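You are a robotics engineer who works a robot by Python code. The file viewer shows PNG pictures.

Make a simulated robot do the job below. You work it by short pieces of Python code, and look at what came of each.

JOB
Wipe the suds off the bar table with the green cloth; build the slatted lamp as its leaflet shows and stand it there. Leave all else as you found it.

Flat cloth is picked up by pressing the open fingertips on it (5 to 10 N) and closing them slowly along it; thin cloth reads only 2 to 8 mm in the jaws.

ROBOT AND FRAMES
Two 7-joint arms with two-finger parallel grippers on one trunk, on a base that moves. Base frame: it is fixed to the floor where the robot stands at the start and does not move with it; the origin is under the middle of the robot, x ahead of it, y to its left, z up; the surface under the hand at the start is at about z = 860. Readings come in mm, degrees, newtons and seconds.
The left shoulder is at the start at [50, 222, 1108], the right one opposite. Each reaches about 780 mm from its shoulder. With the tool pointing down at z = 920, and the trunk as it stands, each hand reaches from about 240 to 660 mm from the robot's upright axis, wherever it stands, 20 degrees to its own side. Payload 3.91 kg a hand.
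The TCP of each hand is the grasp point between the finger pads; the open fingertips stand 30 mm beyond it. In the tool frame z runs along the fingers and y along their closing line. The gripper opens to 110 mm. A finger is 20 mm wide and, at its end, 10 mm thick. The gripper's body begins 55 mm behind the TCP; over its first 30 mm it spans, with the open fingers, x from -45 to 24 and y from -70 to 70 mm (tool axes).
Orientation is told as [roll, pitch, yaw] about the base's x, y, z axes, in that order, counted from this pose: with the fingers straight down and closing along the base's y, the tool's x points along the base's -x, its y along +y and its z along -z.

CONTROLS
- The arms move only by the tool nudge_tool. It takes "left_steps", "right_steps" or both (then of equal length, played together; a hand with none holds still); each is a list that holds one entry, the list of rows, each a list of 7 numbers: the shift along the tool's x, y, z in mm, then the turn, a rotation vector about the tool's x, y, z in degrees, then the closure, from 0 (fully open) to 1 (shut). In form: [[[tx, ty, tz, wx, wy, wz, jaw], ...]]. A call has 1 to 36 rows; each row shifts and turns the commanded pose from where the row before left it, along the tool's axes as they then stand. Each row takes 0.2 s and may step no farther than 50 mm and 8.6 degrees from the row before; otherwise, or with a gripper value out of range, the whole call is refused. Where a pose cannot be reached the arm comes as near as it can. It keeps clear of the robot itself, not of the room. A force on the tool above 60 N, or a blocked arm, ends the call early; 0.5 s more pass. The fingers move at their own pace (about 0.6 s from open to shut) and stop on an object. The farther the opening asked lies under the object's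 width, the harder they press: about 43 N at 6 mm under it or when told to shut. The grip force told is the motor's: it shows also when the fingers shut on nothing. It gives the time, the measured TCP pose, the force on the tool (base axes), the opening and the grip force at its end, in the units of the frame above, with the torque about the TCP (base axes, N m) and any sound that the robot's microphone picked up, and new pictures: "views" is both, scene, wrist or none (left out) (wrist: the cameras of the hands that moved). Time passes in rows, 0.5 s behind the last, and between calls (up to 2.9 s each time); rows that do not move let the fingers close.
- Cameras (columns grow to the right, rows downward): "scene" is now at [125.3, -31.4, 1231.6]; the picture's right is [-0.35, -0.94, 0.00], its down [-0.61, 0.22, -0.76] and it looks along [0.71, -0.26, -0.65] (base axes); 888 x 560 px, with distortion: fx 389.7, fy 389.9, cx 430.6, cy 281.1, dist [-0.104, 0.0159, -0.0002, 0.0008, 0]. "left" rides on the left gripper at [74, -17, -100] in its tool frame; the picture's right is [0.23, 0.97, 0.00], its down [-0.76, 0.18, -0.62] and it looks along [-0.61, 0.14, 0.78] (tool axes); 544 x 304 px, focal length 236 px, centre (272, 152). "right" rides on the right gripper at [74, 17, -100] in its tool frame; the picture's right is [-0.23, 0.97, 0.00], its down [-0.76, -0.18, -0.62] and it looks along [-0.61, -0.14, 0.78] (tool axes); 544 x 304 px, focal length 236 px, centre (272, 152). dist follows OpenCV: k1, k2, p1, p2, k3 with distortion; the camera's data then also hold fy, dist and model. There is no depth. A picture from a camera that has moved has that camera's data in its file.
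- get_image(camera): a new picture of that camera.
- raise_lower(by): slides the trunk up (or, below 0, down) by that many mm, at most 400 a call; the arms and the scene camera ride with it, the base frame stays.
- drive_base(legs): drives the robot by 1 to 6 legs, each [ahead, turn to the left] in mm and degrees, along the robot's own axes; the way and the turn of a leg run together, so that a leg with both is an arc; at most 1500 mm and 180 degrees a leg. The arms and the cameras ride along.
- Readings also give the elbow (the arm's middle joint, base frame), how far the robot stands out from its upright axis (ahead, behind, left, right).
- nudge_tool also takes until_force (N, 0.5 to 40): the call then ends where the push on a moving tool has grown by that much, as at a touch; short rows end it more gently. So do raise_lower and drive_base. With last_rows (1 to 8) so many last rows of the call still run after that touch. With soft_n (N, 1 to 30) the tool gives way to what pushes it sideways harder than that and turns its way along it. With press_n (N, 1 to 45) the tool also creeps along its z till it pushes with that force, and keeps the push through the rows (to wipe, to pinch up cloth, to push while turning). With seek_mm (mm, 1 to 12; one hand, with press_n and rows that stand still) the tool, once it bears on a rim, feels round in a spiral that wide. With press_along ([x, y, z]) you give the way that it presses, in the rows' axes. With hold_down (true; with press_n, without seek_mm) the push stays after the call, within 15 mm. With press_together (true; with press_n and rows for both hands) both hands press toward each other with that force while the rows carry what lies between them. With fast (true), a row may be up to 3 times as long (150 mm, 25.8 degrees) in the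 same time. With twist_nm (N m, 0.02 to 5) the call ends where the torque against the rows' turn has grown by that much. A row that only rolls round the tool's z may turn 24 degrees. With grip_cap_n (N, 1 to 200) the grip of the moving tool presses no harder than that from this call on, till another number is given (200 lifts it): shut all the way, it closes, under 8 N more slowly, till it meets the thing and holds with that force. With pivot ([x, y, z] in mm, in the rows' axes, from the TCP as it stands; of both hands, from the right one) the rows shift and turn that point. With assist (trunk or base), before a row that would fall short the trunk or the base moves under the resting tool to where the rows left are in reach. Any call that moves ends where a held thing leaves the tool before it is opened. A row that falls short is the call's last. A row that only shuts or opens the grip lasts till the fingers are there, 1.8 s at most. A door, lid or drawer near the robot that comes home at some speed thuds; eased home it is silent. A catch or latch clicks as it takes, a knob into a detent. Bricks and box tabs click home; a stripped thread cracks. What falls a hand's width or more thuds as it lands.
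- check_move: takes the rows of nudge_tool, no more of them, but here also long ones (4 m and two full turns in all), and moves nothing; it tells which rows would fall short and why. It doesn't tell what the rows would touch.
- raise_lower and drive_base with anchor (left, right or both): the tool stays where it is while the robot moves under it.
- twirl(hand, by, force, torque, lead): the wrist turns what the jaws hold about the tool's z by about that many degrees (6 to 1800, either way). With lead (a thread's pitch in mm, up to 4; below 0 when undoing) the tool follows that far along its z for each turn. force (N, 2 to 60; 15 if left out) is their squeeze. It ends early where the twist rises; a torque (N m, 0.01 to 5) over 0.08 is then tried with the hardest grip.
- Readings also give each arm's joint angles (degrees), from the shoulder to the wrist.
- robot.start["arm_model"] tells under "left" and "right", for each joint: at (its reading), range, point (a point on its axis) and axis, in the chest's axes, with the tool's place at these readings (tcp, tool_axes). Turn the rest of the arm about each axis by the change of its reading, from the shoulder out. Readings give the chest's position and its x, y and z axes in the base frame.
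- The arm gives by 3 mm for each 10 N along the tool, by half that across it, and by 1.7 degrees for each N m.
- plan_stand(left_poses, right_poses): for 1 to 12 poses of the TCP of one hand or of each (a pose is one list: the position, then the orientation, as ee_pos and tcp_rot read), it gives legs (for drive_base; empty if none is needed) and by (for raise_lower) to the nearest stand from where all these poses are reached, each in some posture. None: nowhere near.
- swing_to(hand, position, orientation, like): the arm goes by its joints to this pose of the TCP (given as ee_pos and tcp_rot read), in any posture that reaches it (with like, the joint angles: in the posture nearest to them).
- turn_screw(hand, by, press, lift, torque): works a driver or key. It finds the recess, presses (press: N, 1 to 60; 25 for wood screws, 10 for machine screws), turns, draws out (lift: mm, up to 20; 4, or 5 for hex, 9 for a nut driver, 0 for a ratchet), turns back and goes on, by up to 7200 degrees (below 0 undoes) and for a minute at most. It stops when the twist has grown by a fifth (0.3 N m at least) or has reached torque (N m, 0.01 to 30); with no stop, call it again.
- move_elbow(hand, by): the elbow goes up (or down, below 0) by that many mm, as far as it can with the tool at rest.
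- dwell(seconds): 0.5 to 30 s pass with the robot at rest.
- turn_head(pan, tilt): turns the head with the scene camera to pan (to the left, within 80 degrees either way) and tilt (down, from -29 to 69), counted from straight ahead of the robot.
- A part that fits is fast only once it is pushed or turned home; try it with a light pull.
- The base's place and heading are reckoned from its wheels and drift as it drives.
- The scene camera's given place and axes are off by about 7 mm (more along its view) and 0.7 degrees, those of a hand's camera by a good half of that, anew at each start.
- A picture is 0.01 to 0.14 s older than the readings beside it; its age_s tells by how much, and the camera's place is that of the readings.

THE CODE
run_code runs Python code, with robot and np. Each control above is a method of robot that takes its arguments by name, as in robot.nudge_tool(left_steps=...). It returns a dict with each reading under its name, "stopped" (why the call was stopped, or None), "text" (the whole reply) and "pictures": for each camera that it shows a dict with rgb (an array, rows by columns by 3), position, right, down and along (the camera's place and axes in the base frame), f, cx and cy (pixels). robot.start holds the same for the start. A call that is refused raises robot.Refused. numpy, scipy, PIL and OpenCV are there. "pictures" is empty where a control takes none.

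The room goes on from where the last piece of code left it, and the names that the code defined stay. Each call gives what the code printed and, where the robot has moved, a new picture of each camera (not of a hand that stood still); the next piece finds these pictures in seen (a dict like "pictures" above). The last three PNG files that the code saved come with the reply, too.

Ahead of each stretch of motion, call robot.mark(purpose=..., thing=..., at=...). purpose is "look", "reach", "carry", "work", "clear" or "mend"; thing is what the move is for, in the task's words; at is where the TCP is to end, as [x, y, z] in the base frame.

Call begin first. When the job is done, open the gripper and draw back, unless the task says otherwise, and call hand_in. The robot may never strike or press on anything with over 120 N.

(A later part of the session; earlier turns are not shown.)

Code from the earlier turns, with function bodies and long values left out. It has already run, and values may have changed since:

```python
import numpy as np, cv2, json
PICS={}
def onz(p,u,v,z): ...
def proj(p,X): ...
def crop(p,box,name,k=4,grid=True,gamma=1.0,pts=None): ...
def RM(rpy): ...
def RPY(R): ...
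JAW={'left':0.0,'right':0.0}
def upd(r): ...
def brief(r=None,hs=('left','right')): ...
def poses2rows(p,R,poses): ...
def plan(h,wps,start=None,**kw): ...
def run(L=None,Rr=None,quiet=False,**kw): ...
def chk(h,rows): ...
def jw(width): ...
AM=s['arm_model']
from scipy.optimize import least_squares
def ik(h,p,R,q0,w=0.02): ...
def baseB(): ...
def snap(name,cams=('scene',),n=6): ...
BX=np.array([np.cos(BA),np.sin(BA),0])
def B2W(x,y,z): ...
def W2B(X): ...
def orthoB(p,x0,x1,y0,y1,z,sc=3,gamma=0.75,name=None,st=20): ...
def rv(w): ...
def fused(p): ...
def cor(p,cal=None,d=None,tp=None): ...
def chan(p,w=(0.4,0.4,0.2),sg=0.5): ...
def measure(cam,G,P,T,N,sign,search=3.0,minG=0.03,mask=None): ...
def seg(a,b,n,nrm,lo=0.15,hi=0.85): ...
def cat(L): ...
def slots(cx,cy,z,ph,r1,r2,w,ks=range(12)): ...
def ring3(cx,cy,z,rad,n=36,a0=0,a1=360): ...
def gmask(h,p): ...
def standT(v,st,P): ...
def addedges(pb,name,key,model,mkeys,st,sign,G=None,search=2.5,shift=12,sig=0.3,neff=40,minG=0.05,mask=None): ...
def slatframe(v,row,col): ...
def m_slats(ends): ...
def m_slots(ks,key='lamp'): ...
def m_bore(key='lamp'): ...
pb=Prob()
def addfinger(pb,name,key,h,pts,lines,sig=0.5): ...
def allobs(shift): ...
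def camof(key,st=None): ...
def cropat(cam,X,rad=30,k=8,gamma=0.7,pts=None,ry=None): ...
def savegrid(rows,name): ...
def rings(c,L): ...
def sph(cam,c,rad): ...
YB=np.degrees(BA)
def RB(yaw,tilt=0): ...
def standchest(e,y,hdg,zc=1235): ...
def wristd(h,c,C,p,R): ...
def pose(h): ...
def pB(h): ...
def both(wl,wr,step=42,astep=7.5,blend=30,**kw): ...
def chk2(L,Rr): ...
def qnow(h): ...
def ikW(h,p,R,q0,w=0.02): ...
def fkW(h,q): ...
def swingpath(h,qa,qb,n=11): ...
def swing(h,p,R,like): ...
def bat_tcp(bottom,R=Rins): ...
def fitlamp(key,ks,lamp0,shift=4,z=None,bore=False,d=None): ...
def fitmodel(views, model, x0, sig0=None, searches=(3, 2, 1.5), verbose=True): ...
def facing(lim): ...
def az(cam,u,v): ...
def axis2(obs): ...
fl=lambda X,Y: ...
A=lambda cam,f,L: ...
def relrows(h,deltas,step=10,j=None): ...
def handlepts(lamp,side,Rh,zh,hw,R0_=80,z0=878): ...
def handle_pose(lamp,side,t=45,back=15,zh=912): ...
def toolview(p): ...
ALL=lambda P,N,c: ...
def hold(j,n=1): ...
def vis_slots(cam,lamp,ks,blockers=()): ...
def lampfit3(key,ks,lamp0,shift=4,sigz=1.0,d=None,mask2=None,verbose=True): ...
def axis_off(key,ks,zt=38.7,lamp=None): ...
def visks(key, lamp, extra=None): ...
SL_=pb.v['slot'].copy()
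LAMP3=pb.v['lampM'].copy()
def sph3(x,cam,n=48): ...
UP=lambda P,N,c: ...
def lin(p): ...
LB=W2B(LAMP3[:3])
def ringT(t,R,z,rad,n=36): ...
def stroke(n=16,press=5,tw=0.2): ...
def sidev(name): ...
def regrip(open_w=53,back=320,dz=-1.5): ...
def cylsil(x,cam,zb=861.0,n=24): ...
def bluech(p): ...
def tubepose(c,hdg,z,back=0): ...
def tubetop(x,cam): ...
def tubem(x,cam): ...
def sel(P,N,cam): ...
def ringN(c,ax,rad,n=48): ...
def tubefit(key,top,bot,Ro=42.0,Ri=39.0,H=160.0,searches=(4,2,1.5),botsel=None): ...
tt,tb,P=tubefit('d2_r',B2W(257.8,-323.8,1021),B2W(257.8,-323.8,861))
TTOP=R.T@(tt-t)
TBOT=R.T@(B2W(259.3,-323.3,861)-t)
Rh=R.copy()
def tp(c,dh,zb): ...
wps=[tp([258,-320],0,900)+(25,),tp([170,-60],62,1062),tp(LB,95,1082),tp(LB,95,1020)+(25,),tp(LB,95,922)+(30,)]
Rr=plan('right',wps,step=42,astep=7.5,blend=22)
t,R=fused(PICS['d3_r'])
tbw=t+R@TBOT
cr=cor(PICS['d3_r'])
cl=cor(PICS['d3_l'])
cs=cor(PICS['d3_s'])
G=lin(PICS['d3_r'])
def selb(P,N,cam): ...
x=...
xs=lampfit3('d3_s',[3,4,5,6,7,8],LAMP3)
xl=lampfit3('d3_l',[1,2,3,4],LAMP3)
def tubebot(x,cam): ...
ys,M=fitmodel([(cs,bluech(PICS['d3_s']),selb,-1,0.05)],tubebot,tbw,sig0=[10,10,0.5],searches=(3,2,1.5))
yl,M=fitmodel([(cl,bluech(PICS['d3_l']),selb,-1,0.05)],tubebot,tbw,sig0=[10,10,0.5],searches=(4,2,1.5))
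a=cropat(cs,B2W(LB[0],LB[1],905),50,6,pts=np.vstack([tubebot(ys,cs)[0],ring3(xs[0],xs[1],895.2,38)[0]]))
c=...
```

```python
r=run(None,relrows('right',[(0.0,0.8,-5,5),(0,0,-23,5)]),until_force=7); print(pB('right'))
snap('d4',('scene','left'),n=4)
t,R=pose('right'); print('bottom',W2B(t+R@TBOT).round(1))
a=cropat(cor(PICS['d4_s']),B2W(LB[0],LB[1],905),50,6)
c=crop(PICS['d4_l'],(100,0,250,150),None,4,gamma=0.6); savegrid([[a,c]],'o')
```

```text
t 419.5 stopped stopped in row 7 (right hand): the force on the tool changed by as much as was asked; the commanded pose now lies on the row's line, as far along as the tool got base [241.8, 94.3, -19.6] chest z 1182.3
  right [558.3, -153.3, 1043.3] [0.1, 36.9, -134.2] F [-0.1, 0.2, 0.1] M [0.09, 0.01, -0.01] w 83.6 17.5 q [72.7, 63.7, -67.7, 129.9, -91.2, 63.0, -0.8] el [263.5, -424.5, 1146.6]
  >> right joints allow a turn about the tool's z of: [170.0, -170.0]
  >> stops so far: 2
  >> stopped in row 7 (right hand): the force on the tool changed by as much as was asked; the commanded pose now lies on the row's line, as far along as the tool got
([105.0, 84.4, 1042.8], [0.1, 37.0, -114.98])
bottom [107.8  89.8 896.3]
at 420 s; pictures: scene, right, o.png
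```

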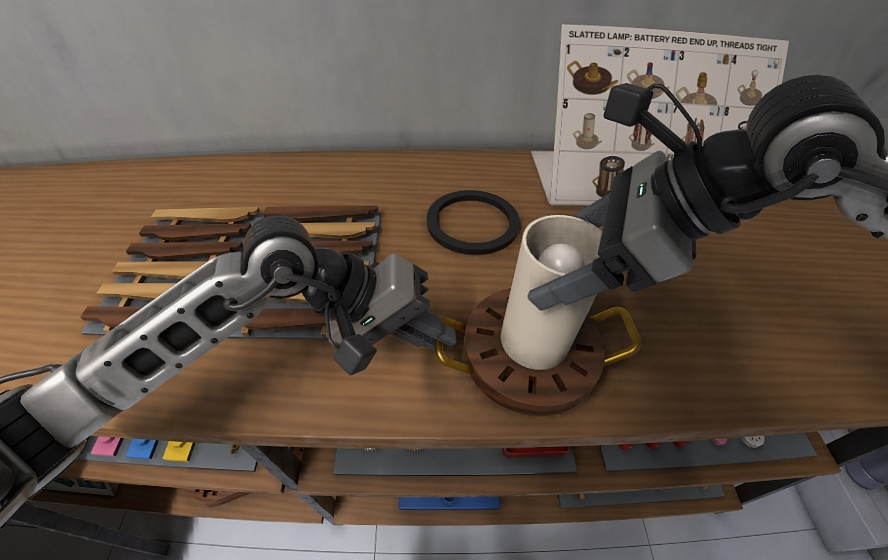

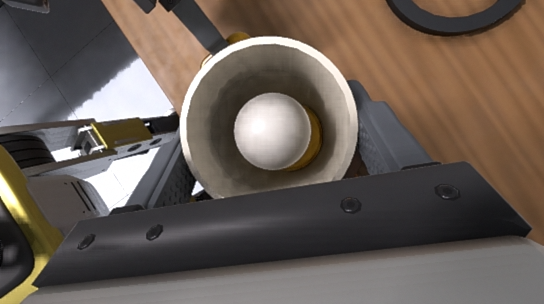

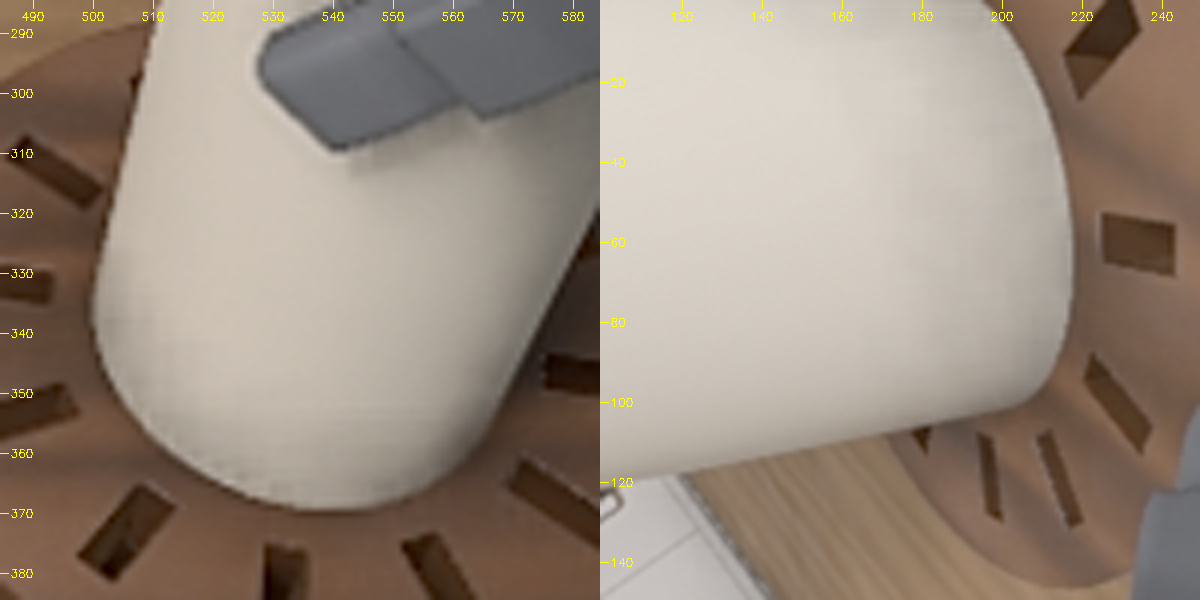

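```python
print(pb.v['rack'],pb.v['rackd'],SL_)
im=orthoB(camof('w4_s'),130,420,290,740,881.5,sc=3,name='o');
im=orthoB(camof('w4_l'),130,420,290,740,881.5,sc=3,name='o2');
```

```text
[761.1 224.3 881.5 -19.8] [ 45.1 213.8 199.8] [50.2 71.3  8.2]
at 420 s; pictures: o.png, o2.png
```

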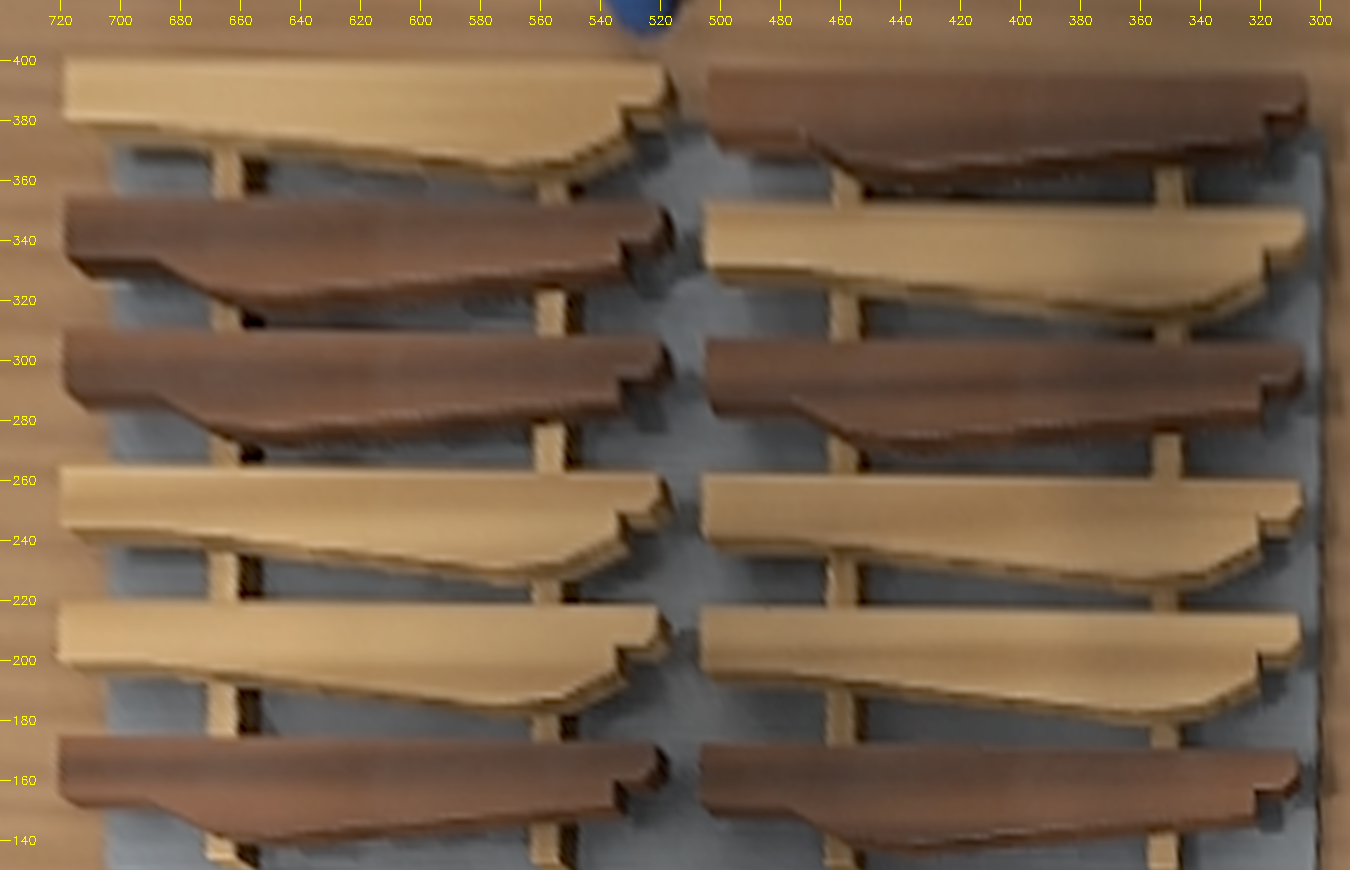

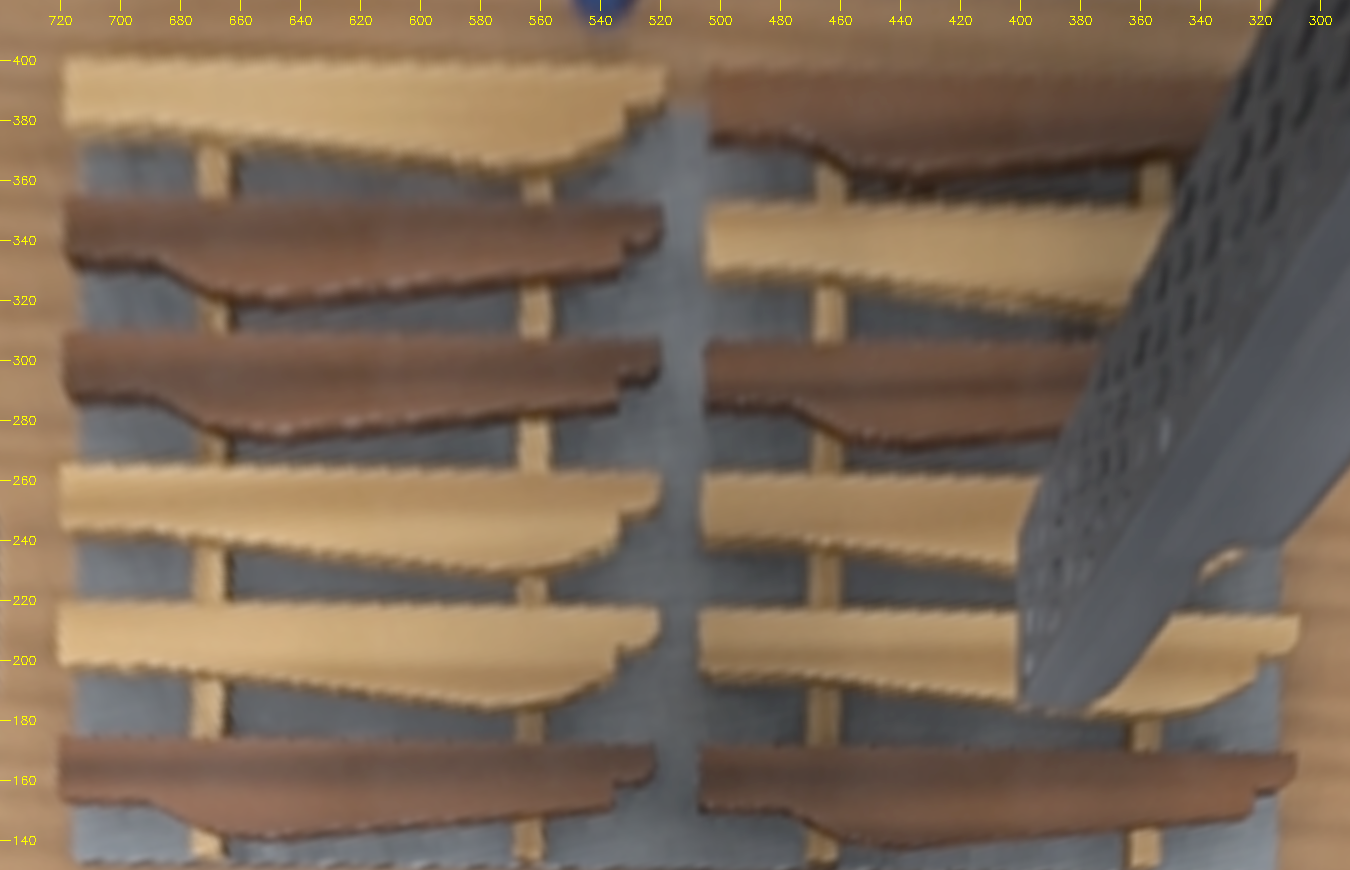

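```python
def RBm(yaw): return RB(yaw)
def pickpose(o,u,w,dz=0,s=15,zt=898):
    R=np.stack([-w,-u,[0,0,-1.]],1); p=o-s*w-10*u; p=np.array([p[0],p[1],zt+dz]); return p,R
def hoL(pos=(165,470,965),tilt=45):
    R=RB(90)@rv([0,tilt,0]); return B2W(*pos),R
pl,Rl=hoL(); print(np.round(rv([0,0,-YB])@Rl,2))
def hoR(pl,Rl,depth=5):
    R=np.stack([Rl[:,1],np.cross(-Rl[:,0],Rl[:,1]),-Rl[:,0]],1); return pl+Rl@[185-depth,0,20],R
pr,Rr_=hoR(pl,Rl); print(W2B(pr),np.round(rv([0,0,-YB])@Rr_,2))
def slotpose(lamp,k,r,z):
    a=lamp[3]+30*k; return np.array([lamp[0]+r*np.cos(np.radians(a)),lamp[1]+r*np.sin(np.radians(a)),z]),RM([0,0,a+180])
def test(e,y,hdg,zc):
    c,C=standchest(e,y,hdg,zc); print('stand',e,y,hdg,zc)
    ikc=lambda h,p,R,q:ik(h,C.T@(p-c),C.T@R,q)
    ql=np.array([70,30,-70,100,-90,80,-100.])
    for row,col in ((0,0),(5,0),(0,1),(5,1)):
        o,u,w,_=slatframe(pb.v,row,col); p,R=pickpose(o,u,w); q,er=ikc('left',p,R,ql); print(' L',row,col,q.round(0),round(er,1),round(wristd('left',c,C,p,R)))
    q,er=ikc('left',pl,Rl,ql); print(' L ho',q.round(0),round(er,1),round(wristd('left',c,C,pl,Rl)))
    q0,er=ikc('right',pr,Rr_,np.array([85,30,-77,90,-90,80,-110.])); print(' R ho',q0.round(0),round(er,1),round(wristd('right',c,C,pr,Rr_)))
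    for k in (7,6,4,2,0,10,9,8):
        for r_,z in ((120,1125),(61,1070)):
            p,R=slotpose(LAMP3,k,r_,z); yaw=(17.55+30*k+180+290)%360-290; yaw=yaw if k!=8 else -282.5; qq=np.array([85,30,-77,90,-90,90,np.clip(-125-yaw,-170,170)])
            q,er=ikc('right',p,R,qq); print(' R',k,r_,q.round(0),round(er,1),round(wristd('right',c,C,p,R)))
print(AM['left']['range'],qnow('left'))
test(-275,350,-25,1215)
```

```text
[[ 0.  -1.   0. ]
 [-0.7 -0.  -0.7]
 [ 0.7  0.  -0.7]]
[ 165.   328.6 1078.1] [[-1.  -0.  -0. ]
 [-0.   0.7  0.7]
 [ 0.   0.7 -0.7]]
[[-66.0, 170.0], [-23.0, 147.0], [-147.0, 147.0], [2.0, 144.0], [-164.0, 164.0], [-115.0, 115.0], [-172.0, 172.0]] [  36.6   32.7  -51.5  113.7 -108.9   67.3 -118.8]
stand -275 350 -25 1215
 L 0 0 [  54.   75.  -76.  120. -109.   77.  -19.] 0.0 326
 L 5 0 [  68.   46.  -75.   54. -102.   81.  -59.] 0.0 540
 L 0 1 [ 59. 104. -91. 109. -94.  58. -59.] 0.0 371
 L 5 1 [ 65.  59. -72.  37. -94.  78. -90.] 0.0 568
 L ho [ 59.  94. -85. 119. -56.  37. -67.] 0.0 331
 R ho [  75.    1.  -69.   74.  -78.   74. -138.] 0.0 493
 R 7 120 [  85.   42.  -63.  111.  -89.  115. -172.] 44.9 385
 R 7 61 [  95.   36.  -87.  108.  -90.   95. -172.] 35.6 401
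 R 6 120 [  93.   44.  -73.  117.  -79.  106. -148.] 0.0 340
 R 6 61 [  88.   36.  -79.  107.  -88.  100. -151.] 0.0 380
 R 4 120 [ 96.  23. -76. 112. -79. 103. -71.] 0.0 359
 R 4 61 [ 89.  25. -80. 105. -88.  99. -83.] 0.0 388
 R 2 120 [ 96.   5. -79.  80. -86. 103. -26.] 0.0 474
 R 2 61 [ 90.  15. -82.  89. -90.  98. -29.] 0.0 447
 R 0 120 [ 97.  -2. -80.  46. -91. 102.   6.] 0.0 554
 R 0 61 [ 91.  13. -82.  74. -92.  98.  18.] 0.0 491
 R 10 120 [ 97.  14. -81.  53. -91. 103.  57.] 0.0 542
 R 10 61 [ 90.  22. -81.  77. -92.  98.  72.] 0.0 484
 R 9 120 [ 95.  27. -79.  71. -90. 104.  91.] 0.0 501
 R 9 61 [ 90.  28. -81.  84. -91.  99. 103.] 0.0 462
 R 8 120 [ 94.  39. -76.  89. -87. 106. 128.] 0.0 445
 R 8 61 [ 89.  33. -80.  93. -90.  99. 137.] 0.0 431
at 420 s; pictures: none, as the robot has not moved
```

```python
cw=camof('w3_s','st3')
for z in (750,800,850): print(z,W2B(onz(cw,204,272,z)).round(0),W2B(onz(cw,0,398,z)).round(0))
print('foot',W2B(onz(cw,286,428,0)).round(0))
def test2(e,y,hdg,zc,lamp,ks=(7,8,6,0,11,10)):
    c,C=standchest(e,y,hdg,zc); print('stand',e,y,hdg,zc)
    ikc=lambda h,p,R,q:ik(h,C.T@(p-c),C.T@R,q)
    for k in ks:
        for r_,z in ((120,1125),(61,1070)):
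            p,R=slotpose(lamp,k,r_,z); yaw=(lamp[3]-YB+30*k+180+315)%360-315; qq=np.array([90,35,-80,95,-90,98,np.clip(-130-yaw,-170,170)])
            q,er=ikc('right',p,R,qq); print(' R',k,r_,round(yaw),q.round(0),round(er,1),round(wristd('right',c,C,p,R)))
lamp=LAMP3.copy(); lamp[:3]+=9.4*BX; lamp[3]-=17
test2(-278,345,-24,1215,lamp)
c,C=standchest(-278,345,-24,1215); o,u,w,_=slatframe(pb.v,5,1); print(wristd('left',c,C,*pickpose(o,u,w)))
def simlegs(b,legs):
    P=np.array(b[:2],float);h=np.radians(b[2]);out=[]
    for L,a in legs:
        a=np.radians(a); ch=L*np.sinc(a/2/np.pi); P=P+ch*np.array([np.cos(h+a/2),np.sin(h+a/2)]); h+=a; out.append([*P.round(1),round(np.degrees(h),1)])
    return out
print(baseB(),simlegs(baseB(),[[-30,-55],[-170,-10],[95,42]]))
```

```text
750 [   5. 1013.  750.] [-417. 1076.  750.]
800 [-10. 952. 800.] [-396. 1010.  800.]
850 [-25. 891. 850.] [-376.  944.  850.]
foot [-55. 997.   0.]
stand -278 345 -24 1215
 R 7 120 31 [  94.   45.  -75.  112.  -81.  105. -167.] 0.0 363
 R 7 61 31 [  89.   35.  -80.  103.  -89.   99. -167.] 0.0 395
 R 8 120 -299 [ 94.  43. -77.  97. -85. 106. 151.] 0.0 416
 R 8 61 -299 [ 89.  35. -81.  96. -90.  99. 157.] 0.0 421
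 R 6 120 1 [  95.   39.  -75.  118.  -78.  104. -124.] 0.0 336
 R 6 61 1 [  89.   33.  -81.  107.  -88.   99. -131.] 0.0 382
 R 0 120 -179 [ 98.  -3. -82.  36. -91. 101.  15.] 0.0 569
 R 0 61 -179 [ 91.  14. -83.  70. -92.  98.  31.] 0.0 503
 R 11 120 -209 [ 98.   6. -82.  43. -91. 102.  42.] 0.0 560
 R 11 61 -209 [ 91.  18. -82.  72. -92.  98.  59.] 0.0 498
 R 10 120 -239 [ 97.  20. -81.  60. -90. 103.  75.] 0.0 528
 R 10 61 -239 [ 90.  24. -82.  78. -91.  98.  89.] 0.0 480
574.8242107943393
[-275.4  214.4   -0.5] [[np.float64(-300.9), np.float64(228.0), np.float64(-55.5)], [np.float64(-384.5), np.float64(375.7), np.float64(-65.5)], [np.float64(-318.3), np.float64(310.6), np.float64(-23.5)]]
at 420 s; pictures: none, as the robot has not moved
```

```python
pr0,Rr0=pose('right'); pl0,Rl0=pose('left')
a=np.radians(LAMP3[3]-15+90); uh=np.array([np.cos(a),np.sin(a),0]); piv=np.array([LAMP3[0],LAMP3[1],0])-25*uh
def rot_about(p,R,piv,deg):
    Q=rv([0,0,deg]); return piv+Q@(p-piv),Q@R
angs=[0,0,0,-1.5,-4.5,-8,-11.5,-14.8,-17.3]
L=poses2rows(pl0,Rl0,[(*rot_about(pl0,Rl0,piv,a_),1.0) for a_ in angs])
JAW['right']=0.0
Rr=hold(0.0,1)+plan('right',[(pr0-75*Rr0[:,2],Rr0,0),(B2W(95,-10,1140),RB(-85,-22),0.3)],n=8,blend=25)
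print(chk2(L,Rr))
robot.mark(purpose='work',thing='lamp base (square it for the slats)',at=[float(x) for x in rot_about(pl0,Rl0,piv,-17.3)[0]])
r=run(L,Rr,grip_cap_n=200); print(pB('left'),pB('right')); snap('e0',('scene','left'),n=6)
```

```text
every row is in reach
t 422.0 stopped None base [241.8, 94.3, -19.6] chest z 1182.4
  left [641.5, -44.6, 921.3] [-45.0, 0.2, -33.5] F [-0.2, 1.0, -0.1] M [0.13, 0.27, 0.11] w 9.5 43.4 q [46.4, 24.9, -52.4, 92.1, -92.7, 77.0, -144.9] el [598.8, 324.0, 1000.8]
  right [518.6, -239.1, 1140.1] [-0.2, 22.0, -104.1] F [-0.4, 0.0, 0.6] M [0.04, 0.0, 0.0] w 76.8 0.0 q [85.9, 62.7, -57.9, 111.4, -64.9, 100.8, -39.8] el [271.4, -422.8, 1181.2]
  >> left joints allow a turn about the tool's z of: [20.0, -320.0]
  >> right joints allow a turn about the tool's z of: [220.0, -130.0]
  >> stops so far: 2
([147.6, 212.8, 921.7], [-44.97, 0.19, -14.38]) ([95.1, -10.5, 1140.1], [-0.22, 22.04, -84.92])
at 422 s; pictures: scene, right, left
```

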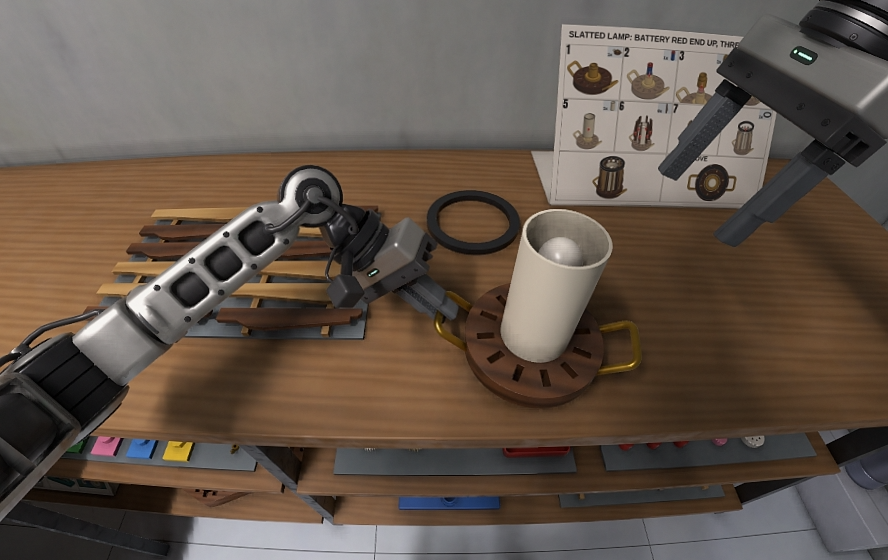

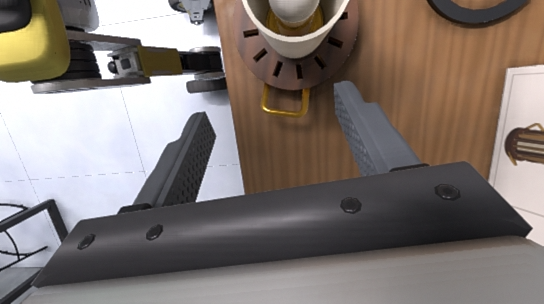

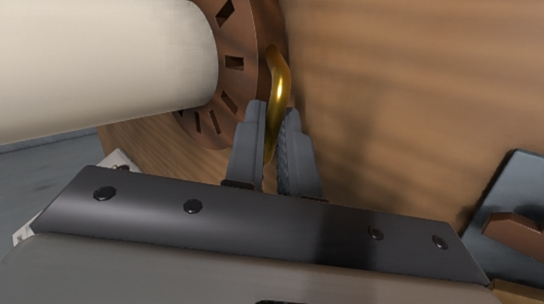

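```python
l0=LAMP3.copy(); l0[:3]+=8*BX; l0[3]-=17
x=lampfit3('e0_s',[3,4,5,6,7,8,9],l0,shift=4); x=lampfit3('e0_s',[3,4,5,6,7,8,9],x,shift=2); LAMP4=x.copy()
cs=cor(PICS['e0_s']); a=cropat(cs,x[:3],80,6,pts=slots(*x,*SL_)[0]); savegrid([[a]],'o')
pl0,Rl0=pose('left')
JAW['left']=jw(28)
wl=[(pl0-50*Rl0[:,2],Rl0,jw(32),25),(B2W(105,400,1060),RB(50)@rv([15,0,0]),None),(B2W(70,500,1115),RB(114.5),None)]
L=hold(jw(28),1)+plan('left',wl,step=42,astep=7.8); print(len(L),chk('left',L))
f=lambda x:np.array(simlegs(baseB(),[[0,-72],[-x[0],0],[x[1],48]])[-1][:2])-[-280,345]
sol=least_squares(f,[150,50],diff_step=0.02).x; legs=[[0,-72],[-float(sol[0]),0],[float(sol[1]),48]]; print(legs,simlegs(baseB(),legs))
```

```text
e0_s lamp [116.98, 87.54, 895.3] -17.29 med 0.11 97
e0_s lamp [116.92, 87.57, 895.39] -17.29 med 0.1 97
22 every row is in reach
[[0, -72], [-204.3196865014643, 0], [88.43691199903041, 48]] [[np.float64(-275.4), np.float64(214.4), np.float64(-72.5)], [np.float64(-336.9), np.float64(409.3), np.float64(-72.5)], [np.float64(-280.0), np.float64(345.0), np.float64(-24.5)]]
at 422 s; pictures: scene, o.png
```

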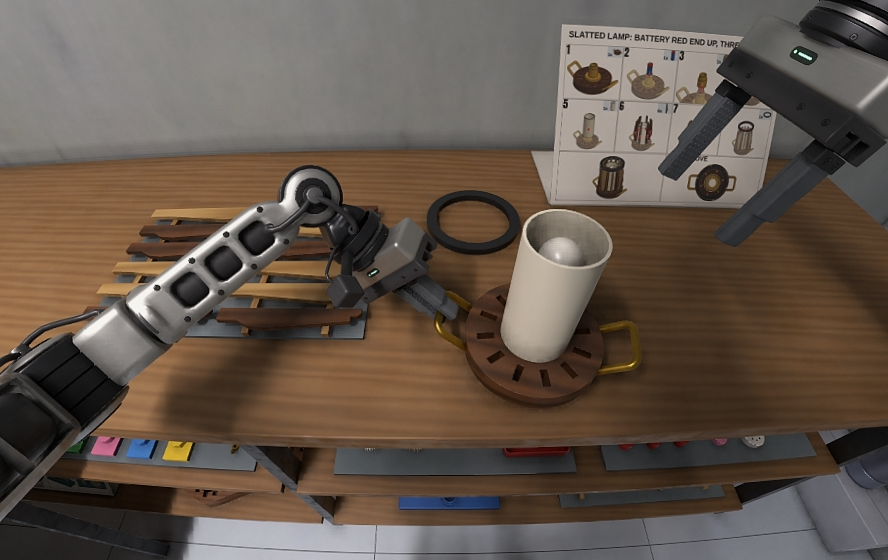

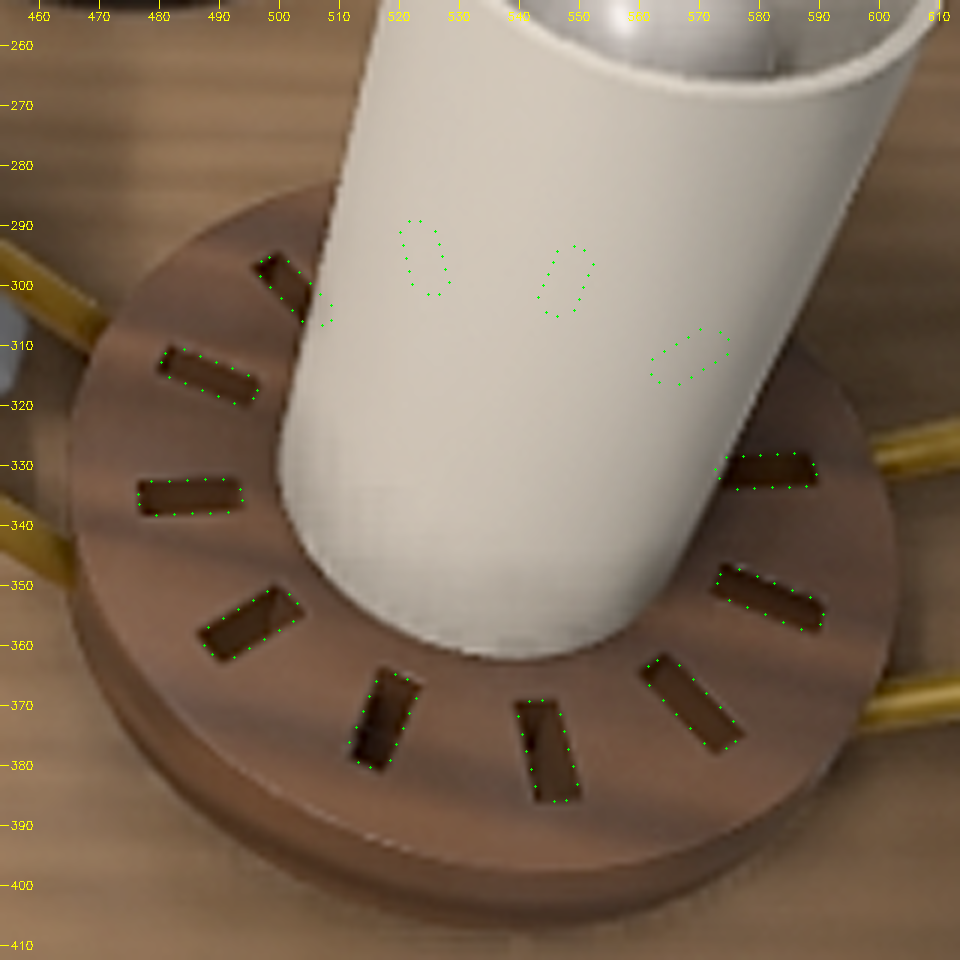

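```python
robot.mark(purpose='clear',thing='lamp base',at=[float(x) for x in B2W(70,500,1115)])
r=run(L,None); print(pB('left'),W2B(r['left_elbow']).round(0),W2B(r['right_elbow']).round(0)); snap('e1',('scene',),n=6)
```

```text
t 427.1 stopped None base [241.8, 94.3, -19.6] chest z 1186.1
  left [660.9, 253.3, 1115.3] [-0.7, 0.1, 95.1] F [-1.0, -0.5, 0.1] M [0.01, 0.0, -0.01] w 32.3 0.0 q [88.0, 68.8, -62.2, 121.8, -77.0, 112.0, -10.3] el [568.7, 504.2, 1191.3]
  >> left joints allow a turn about the tool's z of: [160.0, -180.0]
  >> stops so far: 2
([68.8, 500.8, 1114.7], [-0.76, 0.09, 114.18]) [-101.  709. 1191.] [ -78. -266. 1184.]
at 427 s; pictures: scene, left
```

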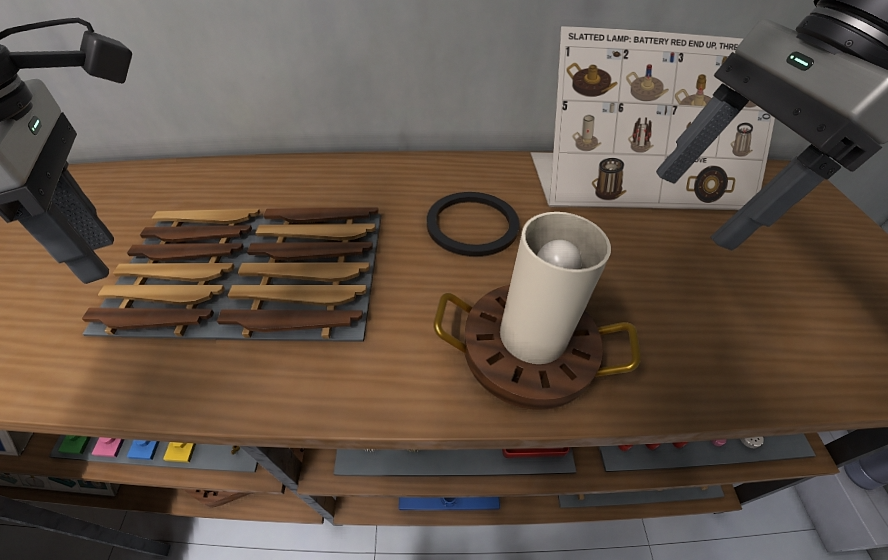

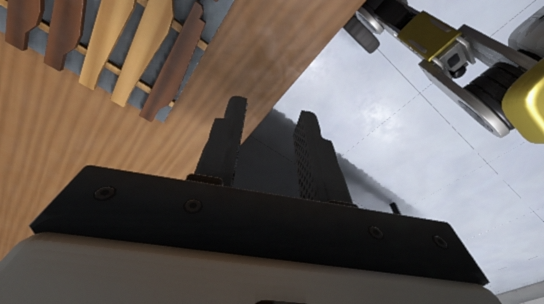

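```python
x=lampfit3('e1_s',[3,4,5,6,7,8,9],LAMP4,shift=2); LAMP4=x.copy()
robot.mark(purpose='reach',thing='dark slats',at=[float(v) for v in B2W(163,492,960)])
r=upd(robot.raise_lower(by=32)); brief(r,[])
r=upd(robot.drive_base(legs=[[0,-86.5],[-131,0],[0,62.5]])); brief(r); print(baseB()); snap('e2',('scene','left','right'),n=8)
```

```text
e1_s lamp [117.08, 87.49, 895.35] -17.3 med 0.13 97
t 428.1 stopped None base [241.8, 94.3, -19.6] chest z 1214.4
  >> stops so far: 2
t 435.9 stopped None base [277.7, 216.8, -44.0] chest z 1214.2
  left [725.3, 189.1, 1146.4] [-0.8, 0.2, 70.5] F [0.0, -0.2, -0.8] M [0.02, 0.02, 0.0] w 32.3 0.0 q [90.3, 68.8, -64.1, 121.3, -76.3, 111.8, -10.4] el [748.4, 457.0, 1224.0]
  right [390.7, -198.0, 1173.0] [-0.2, 22.1, -128.8] F [-0.4, 0.2, 0.0] M [-0.02, 0.0, 0.0] w 76.8 0.1 q [87.2, 63.0, -59.2, 111.4, -64.4, 100.4, -39.7] el [92.0, -264.2, 1215.8]
  >> stops so far: 2
[-281.6  341.9  -24.9]
at 436 s; pictures: scene, right, left
```

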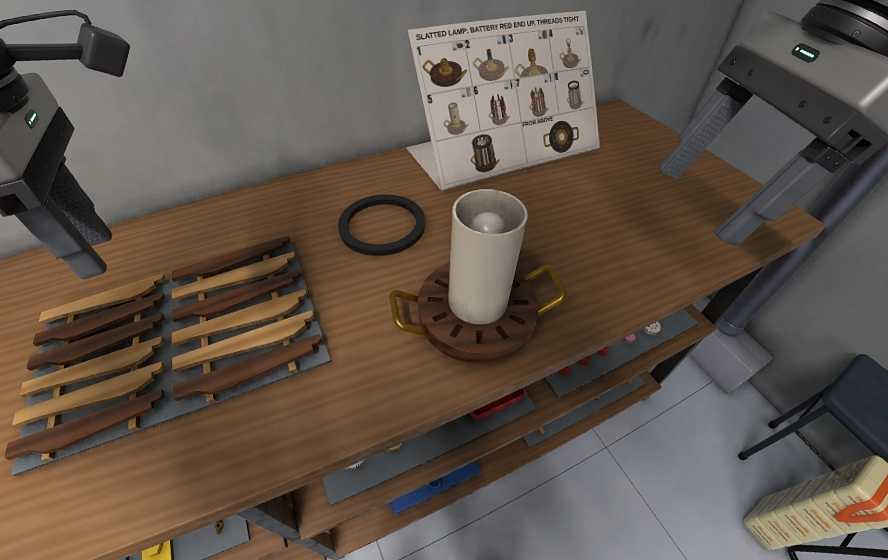

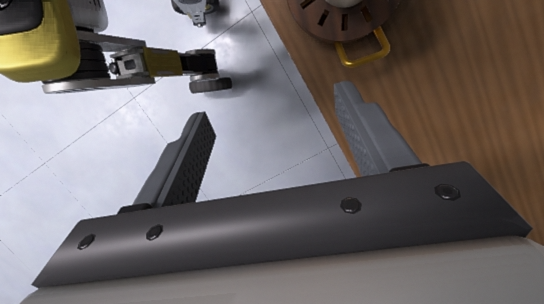

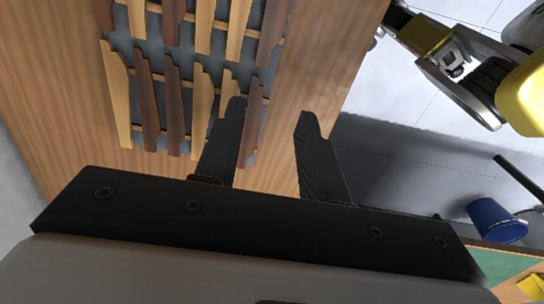

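```python
cs=cor(PICS['e2_s']); cl=cor(PICS['e2_l'])
pts=np.vstack([slots(*LAMP4,*SL_)[0],m_slats(['bt','bt'])(pb.v)[0]])
crop(PICS['e2_s'],(0,200,600,480),'o',3,pts=proj(cs,pts));
crop(PICS['e2_l'],(80,0,320,180),'o2',5,pts=proj(cl,pts));
```

```text
at 436 s; pictures: o.png, o2.png
```

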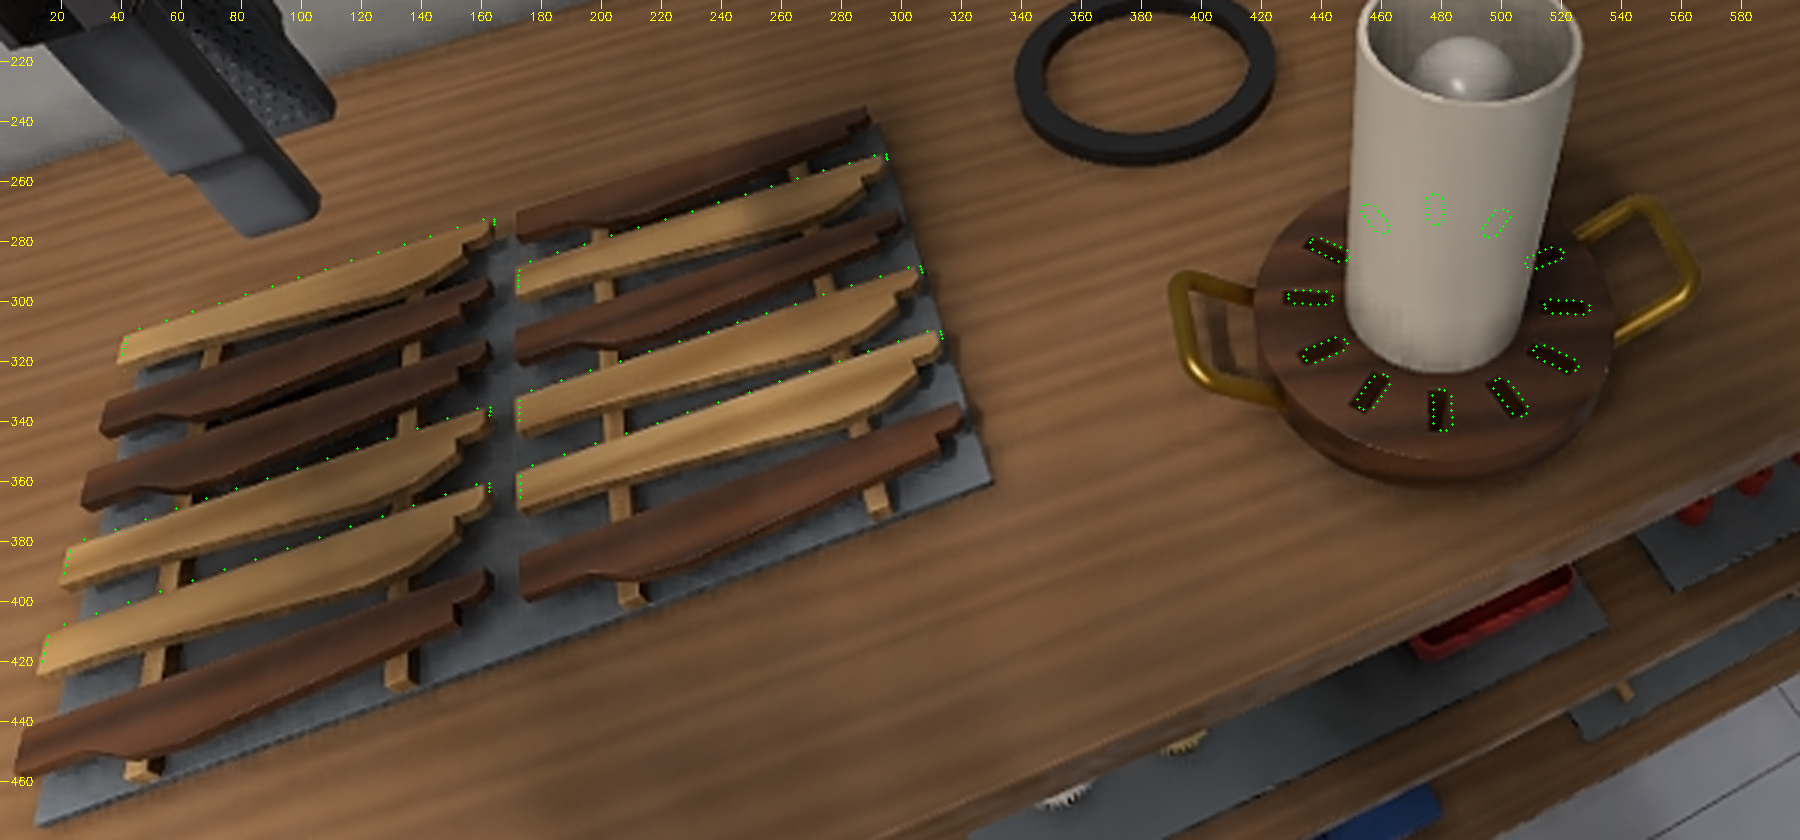

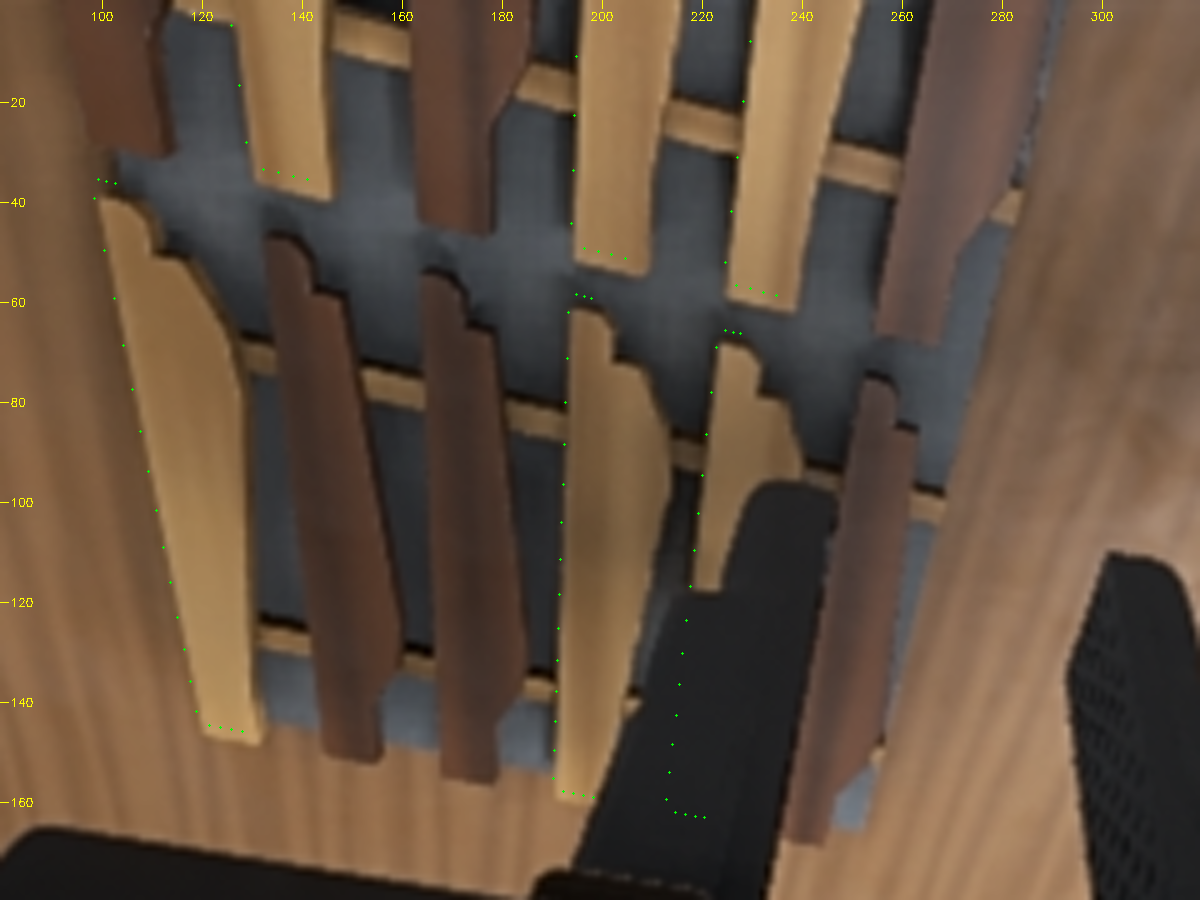

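```python
x=lampfit3('e2_s',[2,3,4,5,6,7,8],LAMP4,shift=3); LAMP5=x.copy()
def rackm(x,cam,ends=('b','bt')):
    v={'rack':np.array([x[0],x[1],881.5,x[2]]),'rackd':pb.v['rackd']}; return m_slats(ends)(v)
r0=pb.v['rack'][[0,1,3]]
ml=gmask('left',PICS['e2_l'])
def sell(P,N,cam):
    q=proj(cam,P).round().astype(int); return ~ml[q[:,1].clip(0,303),q[:,0].clip(0,543)]
xs,M=fitmodel([(cs,chan(PICS['e2_s'],(0.6,0.4,0)),selb,-1,0.08)],lambda x,c:rackm(x,c,('b','b')),r0,searches=(3,2,1.5)); print('scene',W2B([*xs[:2],0]),xs[2])
xl,M=fitmodel([(cl,chan(PICS['e2_l'],(0.6,0.4,0)),sell,-1,0.08)],lambda x,c:rackm(x,c,('b','b')),r0,searches=(4,2,1.5)); print('left',W2B([*xl[:2],0]),xl[2])
RACK={'rack':np.array([*(0.5*(xs+xl))[:2],881.5,0.5*(xs[2]+xl[2])]),'rackd':pb.v['rackd']}
def pickpose(rc,dz=0,s=15,zt=898,rack=None,off=(0,0)):
    o,u,w,_=slatframe(rack or RACK,*rc); R=np.stack([-w,-u,[0,0,-1.]],1); p=o-s*w-10*u+off[0]*u+off[1]*w; return np.array([p[0],p[1],zt+dz]),R
HL=hoL((160,470,965)); HR=hoR(*HL)
p,R=pickpose((0,0),45)
JO=jw(33)
L=plan('left',[(p+[0,0,40],R,JO),(p,R,JO,25)]); print(len(L),chk('left',L))
pw=HR[0]-60*HR[1][:,2]
Rr=plan('right',[(B2W(60,130,1160),RB(-45)@rv([-10,0,0]),jw(50)),(pw,HR[1],jw(30))]); print(len(Rr),chk('right',Rr),W2B(pw),RPY(rv([0,0,-YB])@HR[1]))
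print(pB('right'),qnow('right'))
```

```text
e2_s lamp [117.37, 89.62, 895.41] -17.09 med 0.11 96
  n [103] med 0.1
scene [171.2 508.6   0. ] -19.616990081081195
  n [58] med 0.1
left [171.9 512.    0. ] -19.76219178359537
7 every row is in reach
18 every row is in reach [ 160.   286.2 1120.6] [45.  0.  0.]
([-39.5, -13.4, 1172.2], [-0.17, 22.11, -109.68]) [ 87.2  63.  -59.2 111.4 -64.4 100.4 -39.7]
at 436 s; pictures: scene
```

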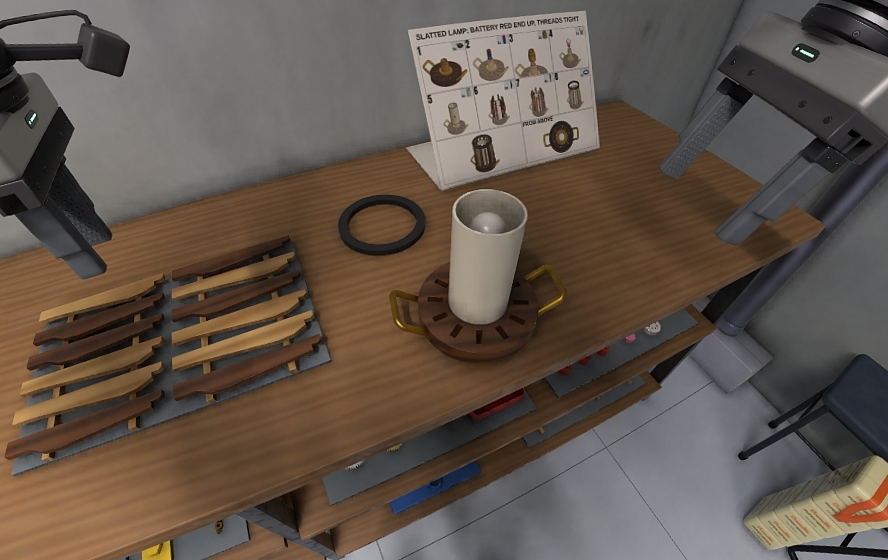

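```python
p,R=pickpose((0,0),42)
L=plan('left',[(p+[0,0,40],R,JO),(p,R,JO,25)],n=12)
robot.mark(purpose='reach',thing='dark slat',at=[float(v) for v in pickpose((0,0))[0]])
r=run(L,Rr); print(pB('left'),pB('right')); snap('s1a',('scene','left','right'),n=6)
def slat_outline(kind):
    # (s,w) outline, bottom end first
    if kind=='d': return np.array([(0,0),(0,20),(30,20),(45,28),(55,31),(70,32),(186,22),(186,13),(196,13),(200,9),(200,0)],float)
    return np.array([(0,0),(0,20),(30,20),(145,35),(165,33),(186,24),(186,13),(196,13),(200,9),(200,0)],float)
def outpts(o,a,b,kind,stp=4):
    O=slat_outline(kind); P=[]
    for i in range(len(O)):
        p_,q_=O[i],O[(i+1)%len(O)]; n=max(1,int(np.linalg.norm(q_-p_)/stp))
        P+=[p_+(q_-p_)*t for t in np.arange(n)/n]
    P=np.array(P); return o+P[:,:1]*a+P[:,1:]*b
o,u,w,_=slatframe(RACK,0,0); cl=cor(PICS['s1a_l'])
crop(PICS['s1a_l'],(150,0,400,180),'o',5,pts=proj(cl,outpts(o,-w,-u,'d')),gamma=0.7);
```

```text
t 439.9 stopped None base [277.7, 216.8, -44.0] chest z 1212.6
  left [746.1, 216.0, 940.7] [-0.2, -0.1, 70.5] F [0.5, -0.6, 0.1] M [0.0, -0.01, 0.02] w 32.3 0.0 q [63.3, 77.9, -78.0, 122.7, -102.6, 81.2, -20.3] el [722.7, 500.0, 1179.7]
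  right [677.0, 21.2, 1120.3] [45.0, -0.1, -19.2] F [-0.1, 0.0, -0.2] M [0.01, -0.01, -0.02] w 29.7 0.1 q [77.4, 3.7, -62.3, 73.8, -76.8, 81.3, -137.8] el [371.5, -177.8, 1157.1]
  >> left joints allow a turn about the tool's z of: [150.0, -190.0]
  >> right joints allow a turn about the tool's z of: [360.0, -30.0]
  >> stops so far: 2
([160.6, 494.2, 940.4], [-0.23, -0.06, 89.58]) ([159.9, 287.1, 1120.2], [45.01, -0.06, -0.04])
at 440 s; pictures: scene, right, left, o.png
```

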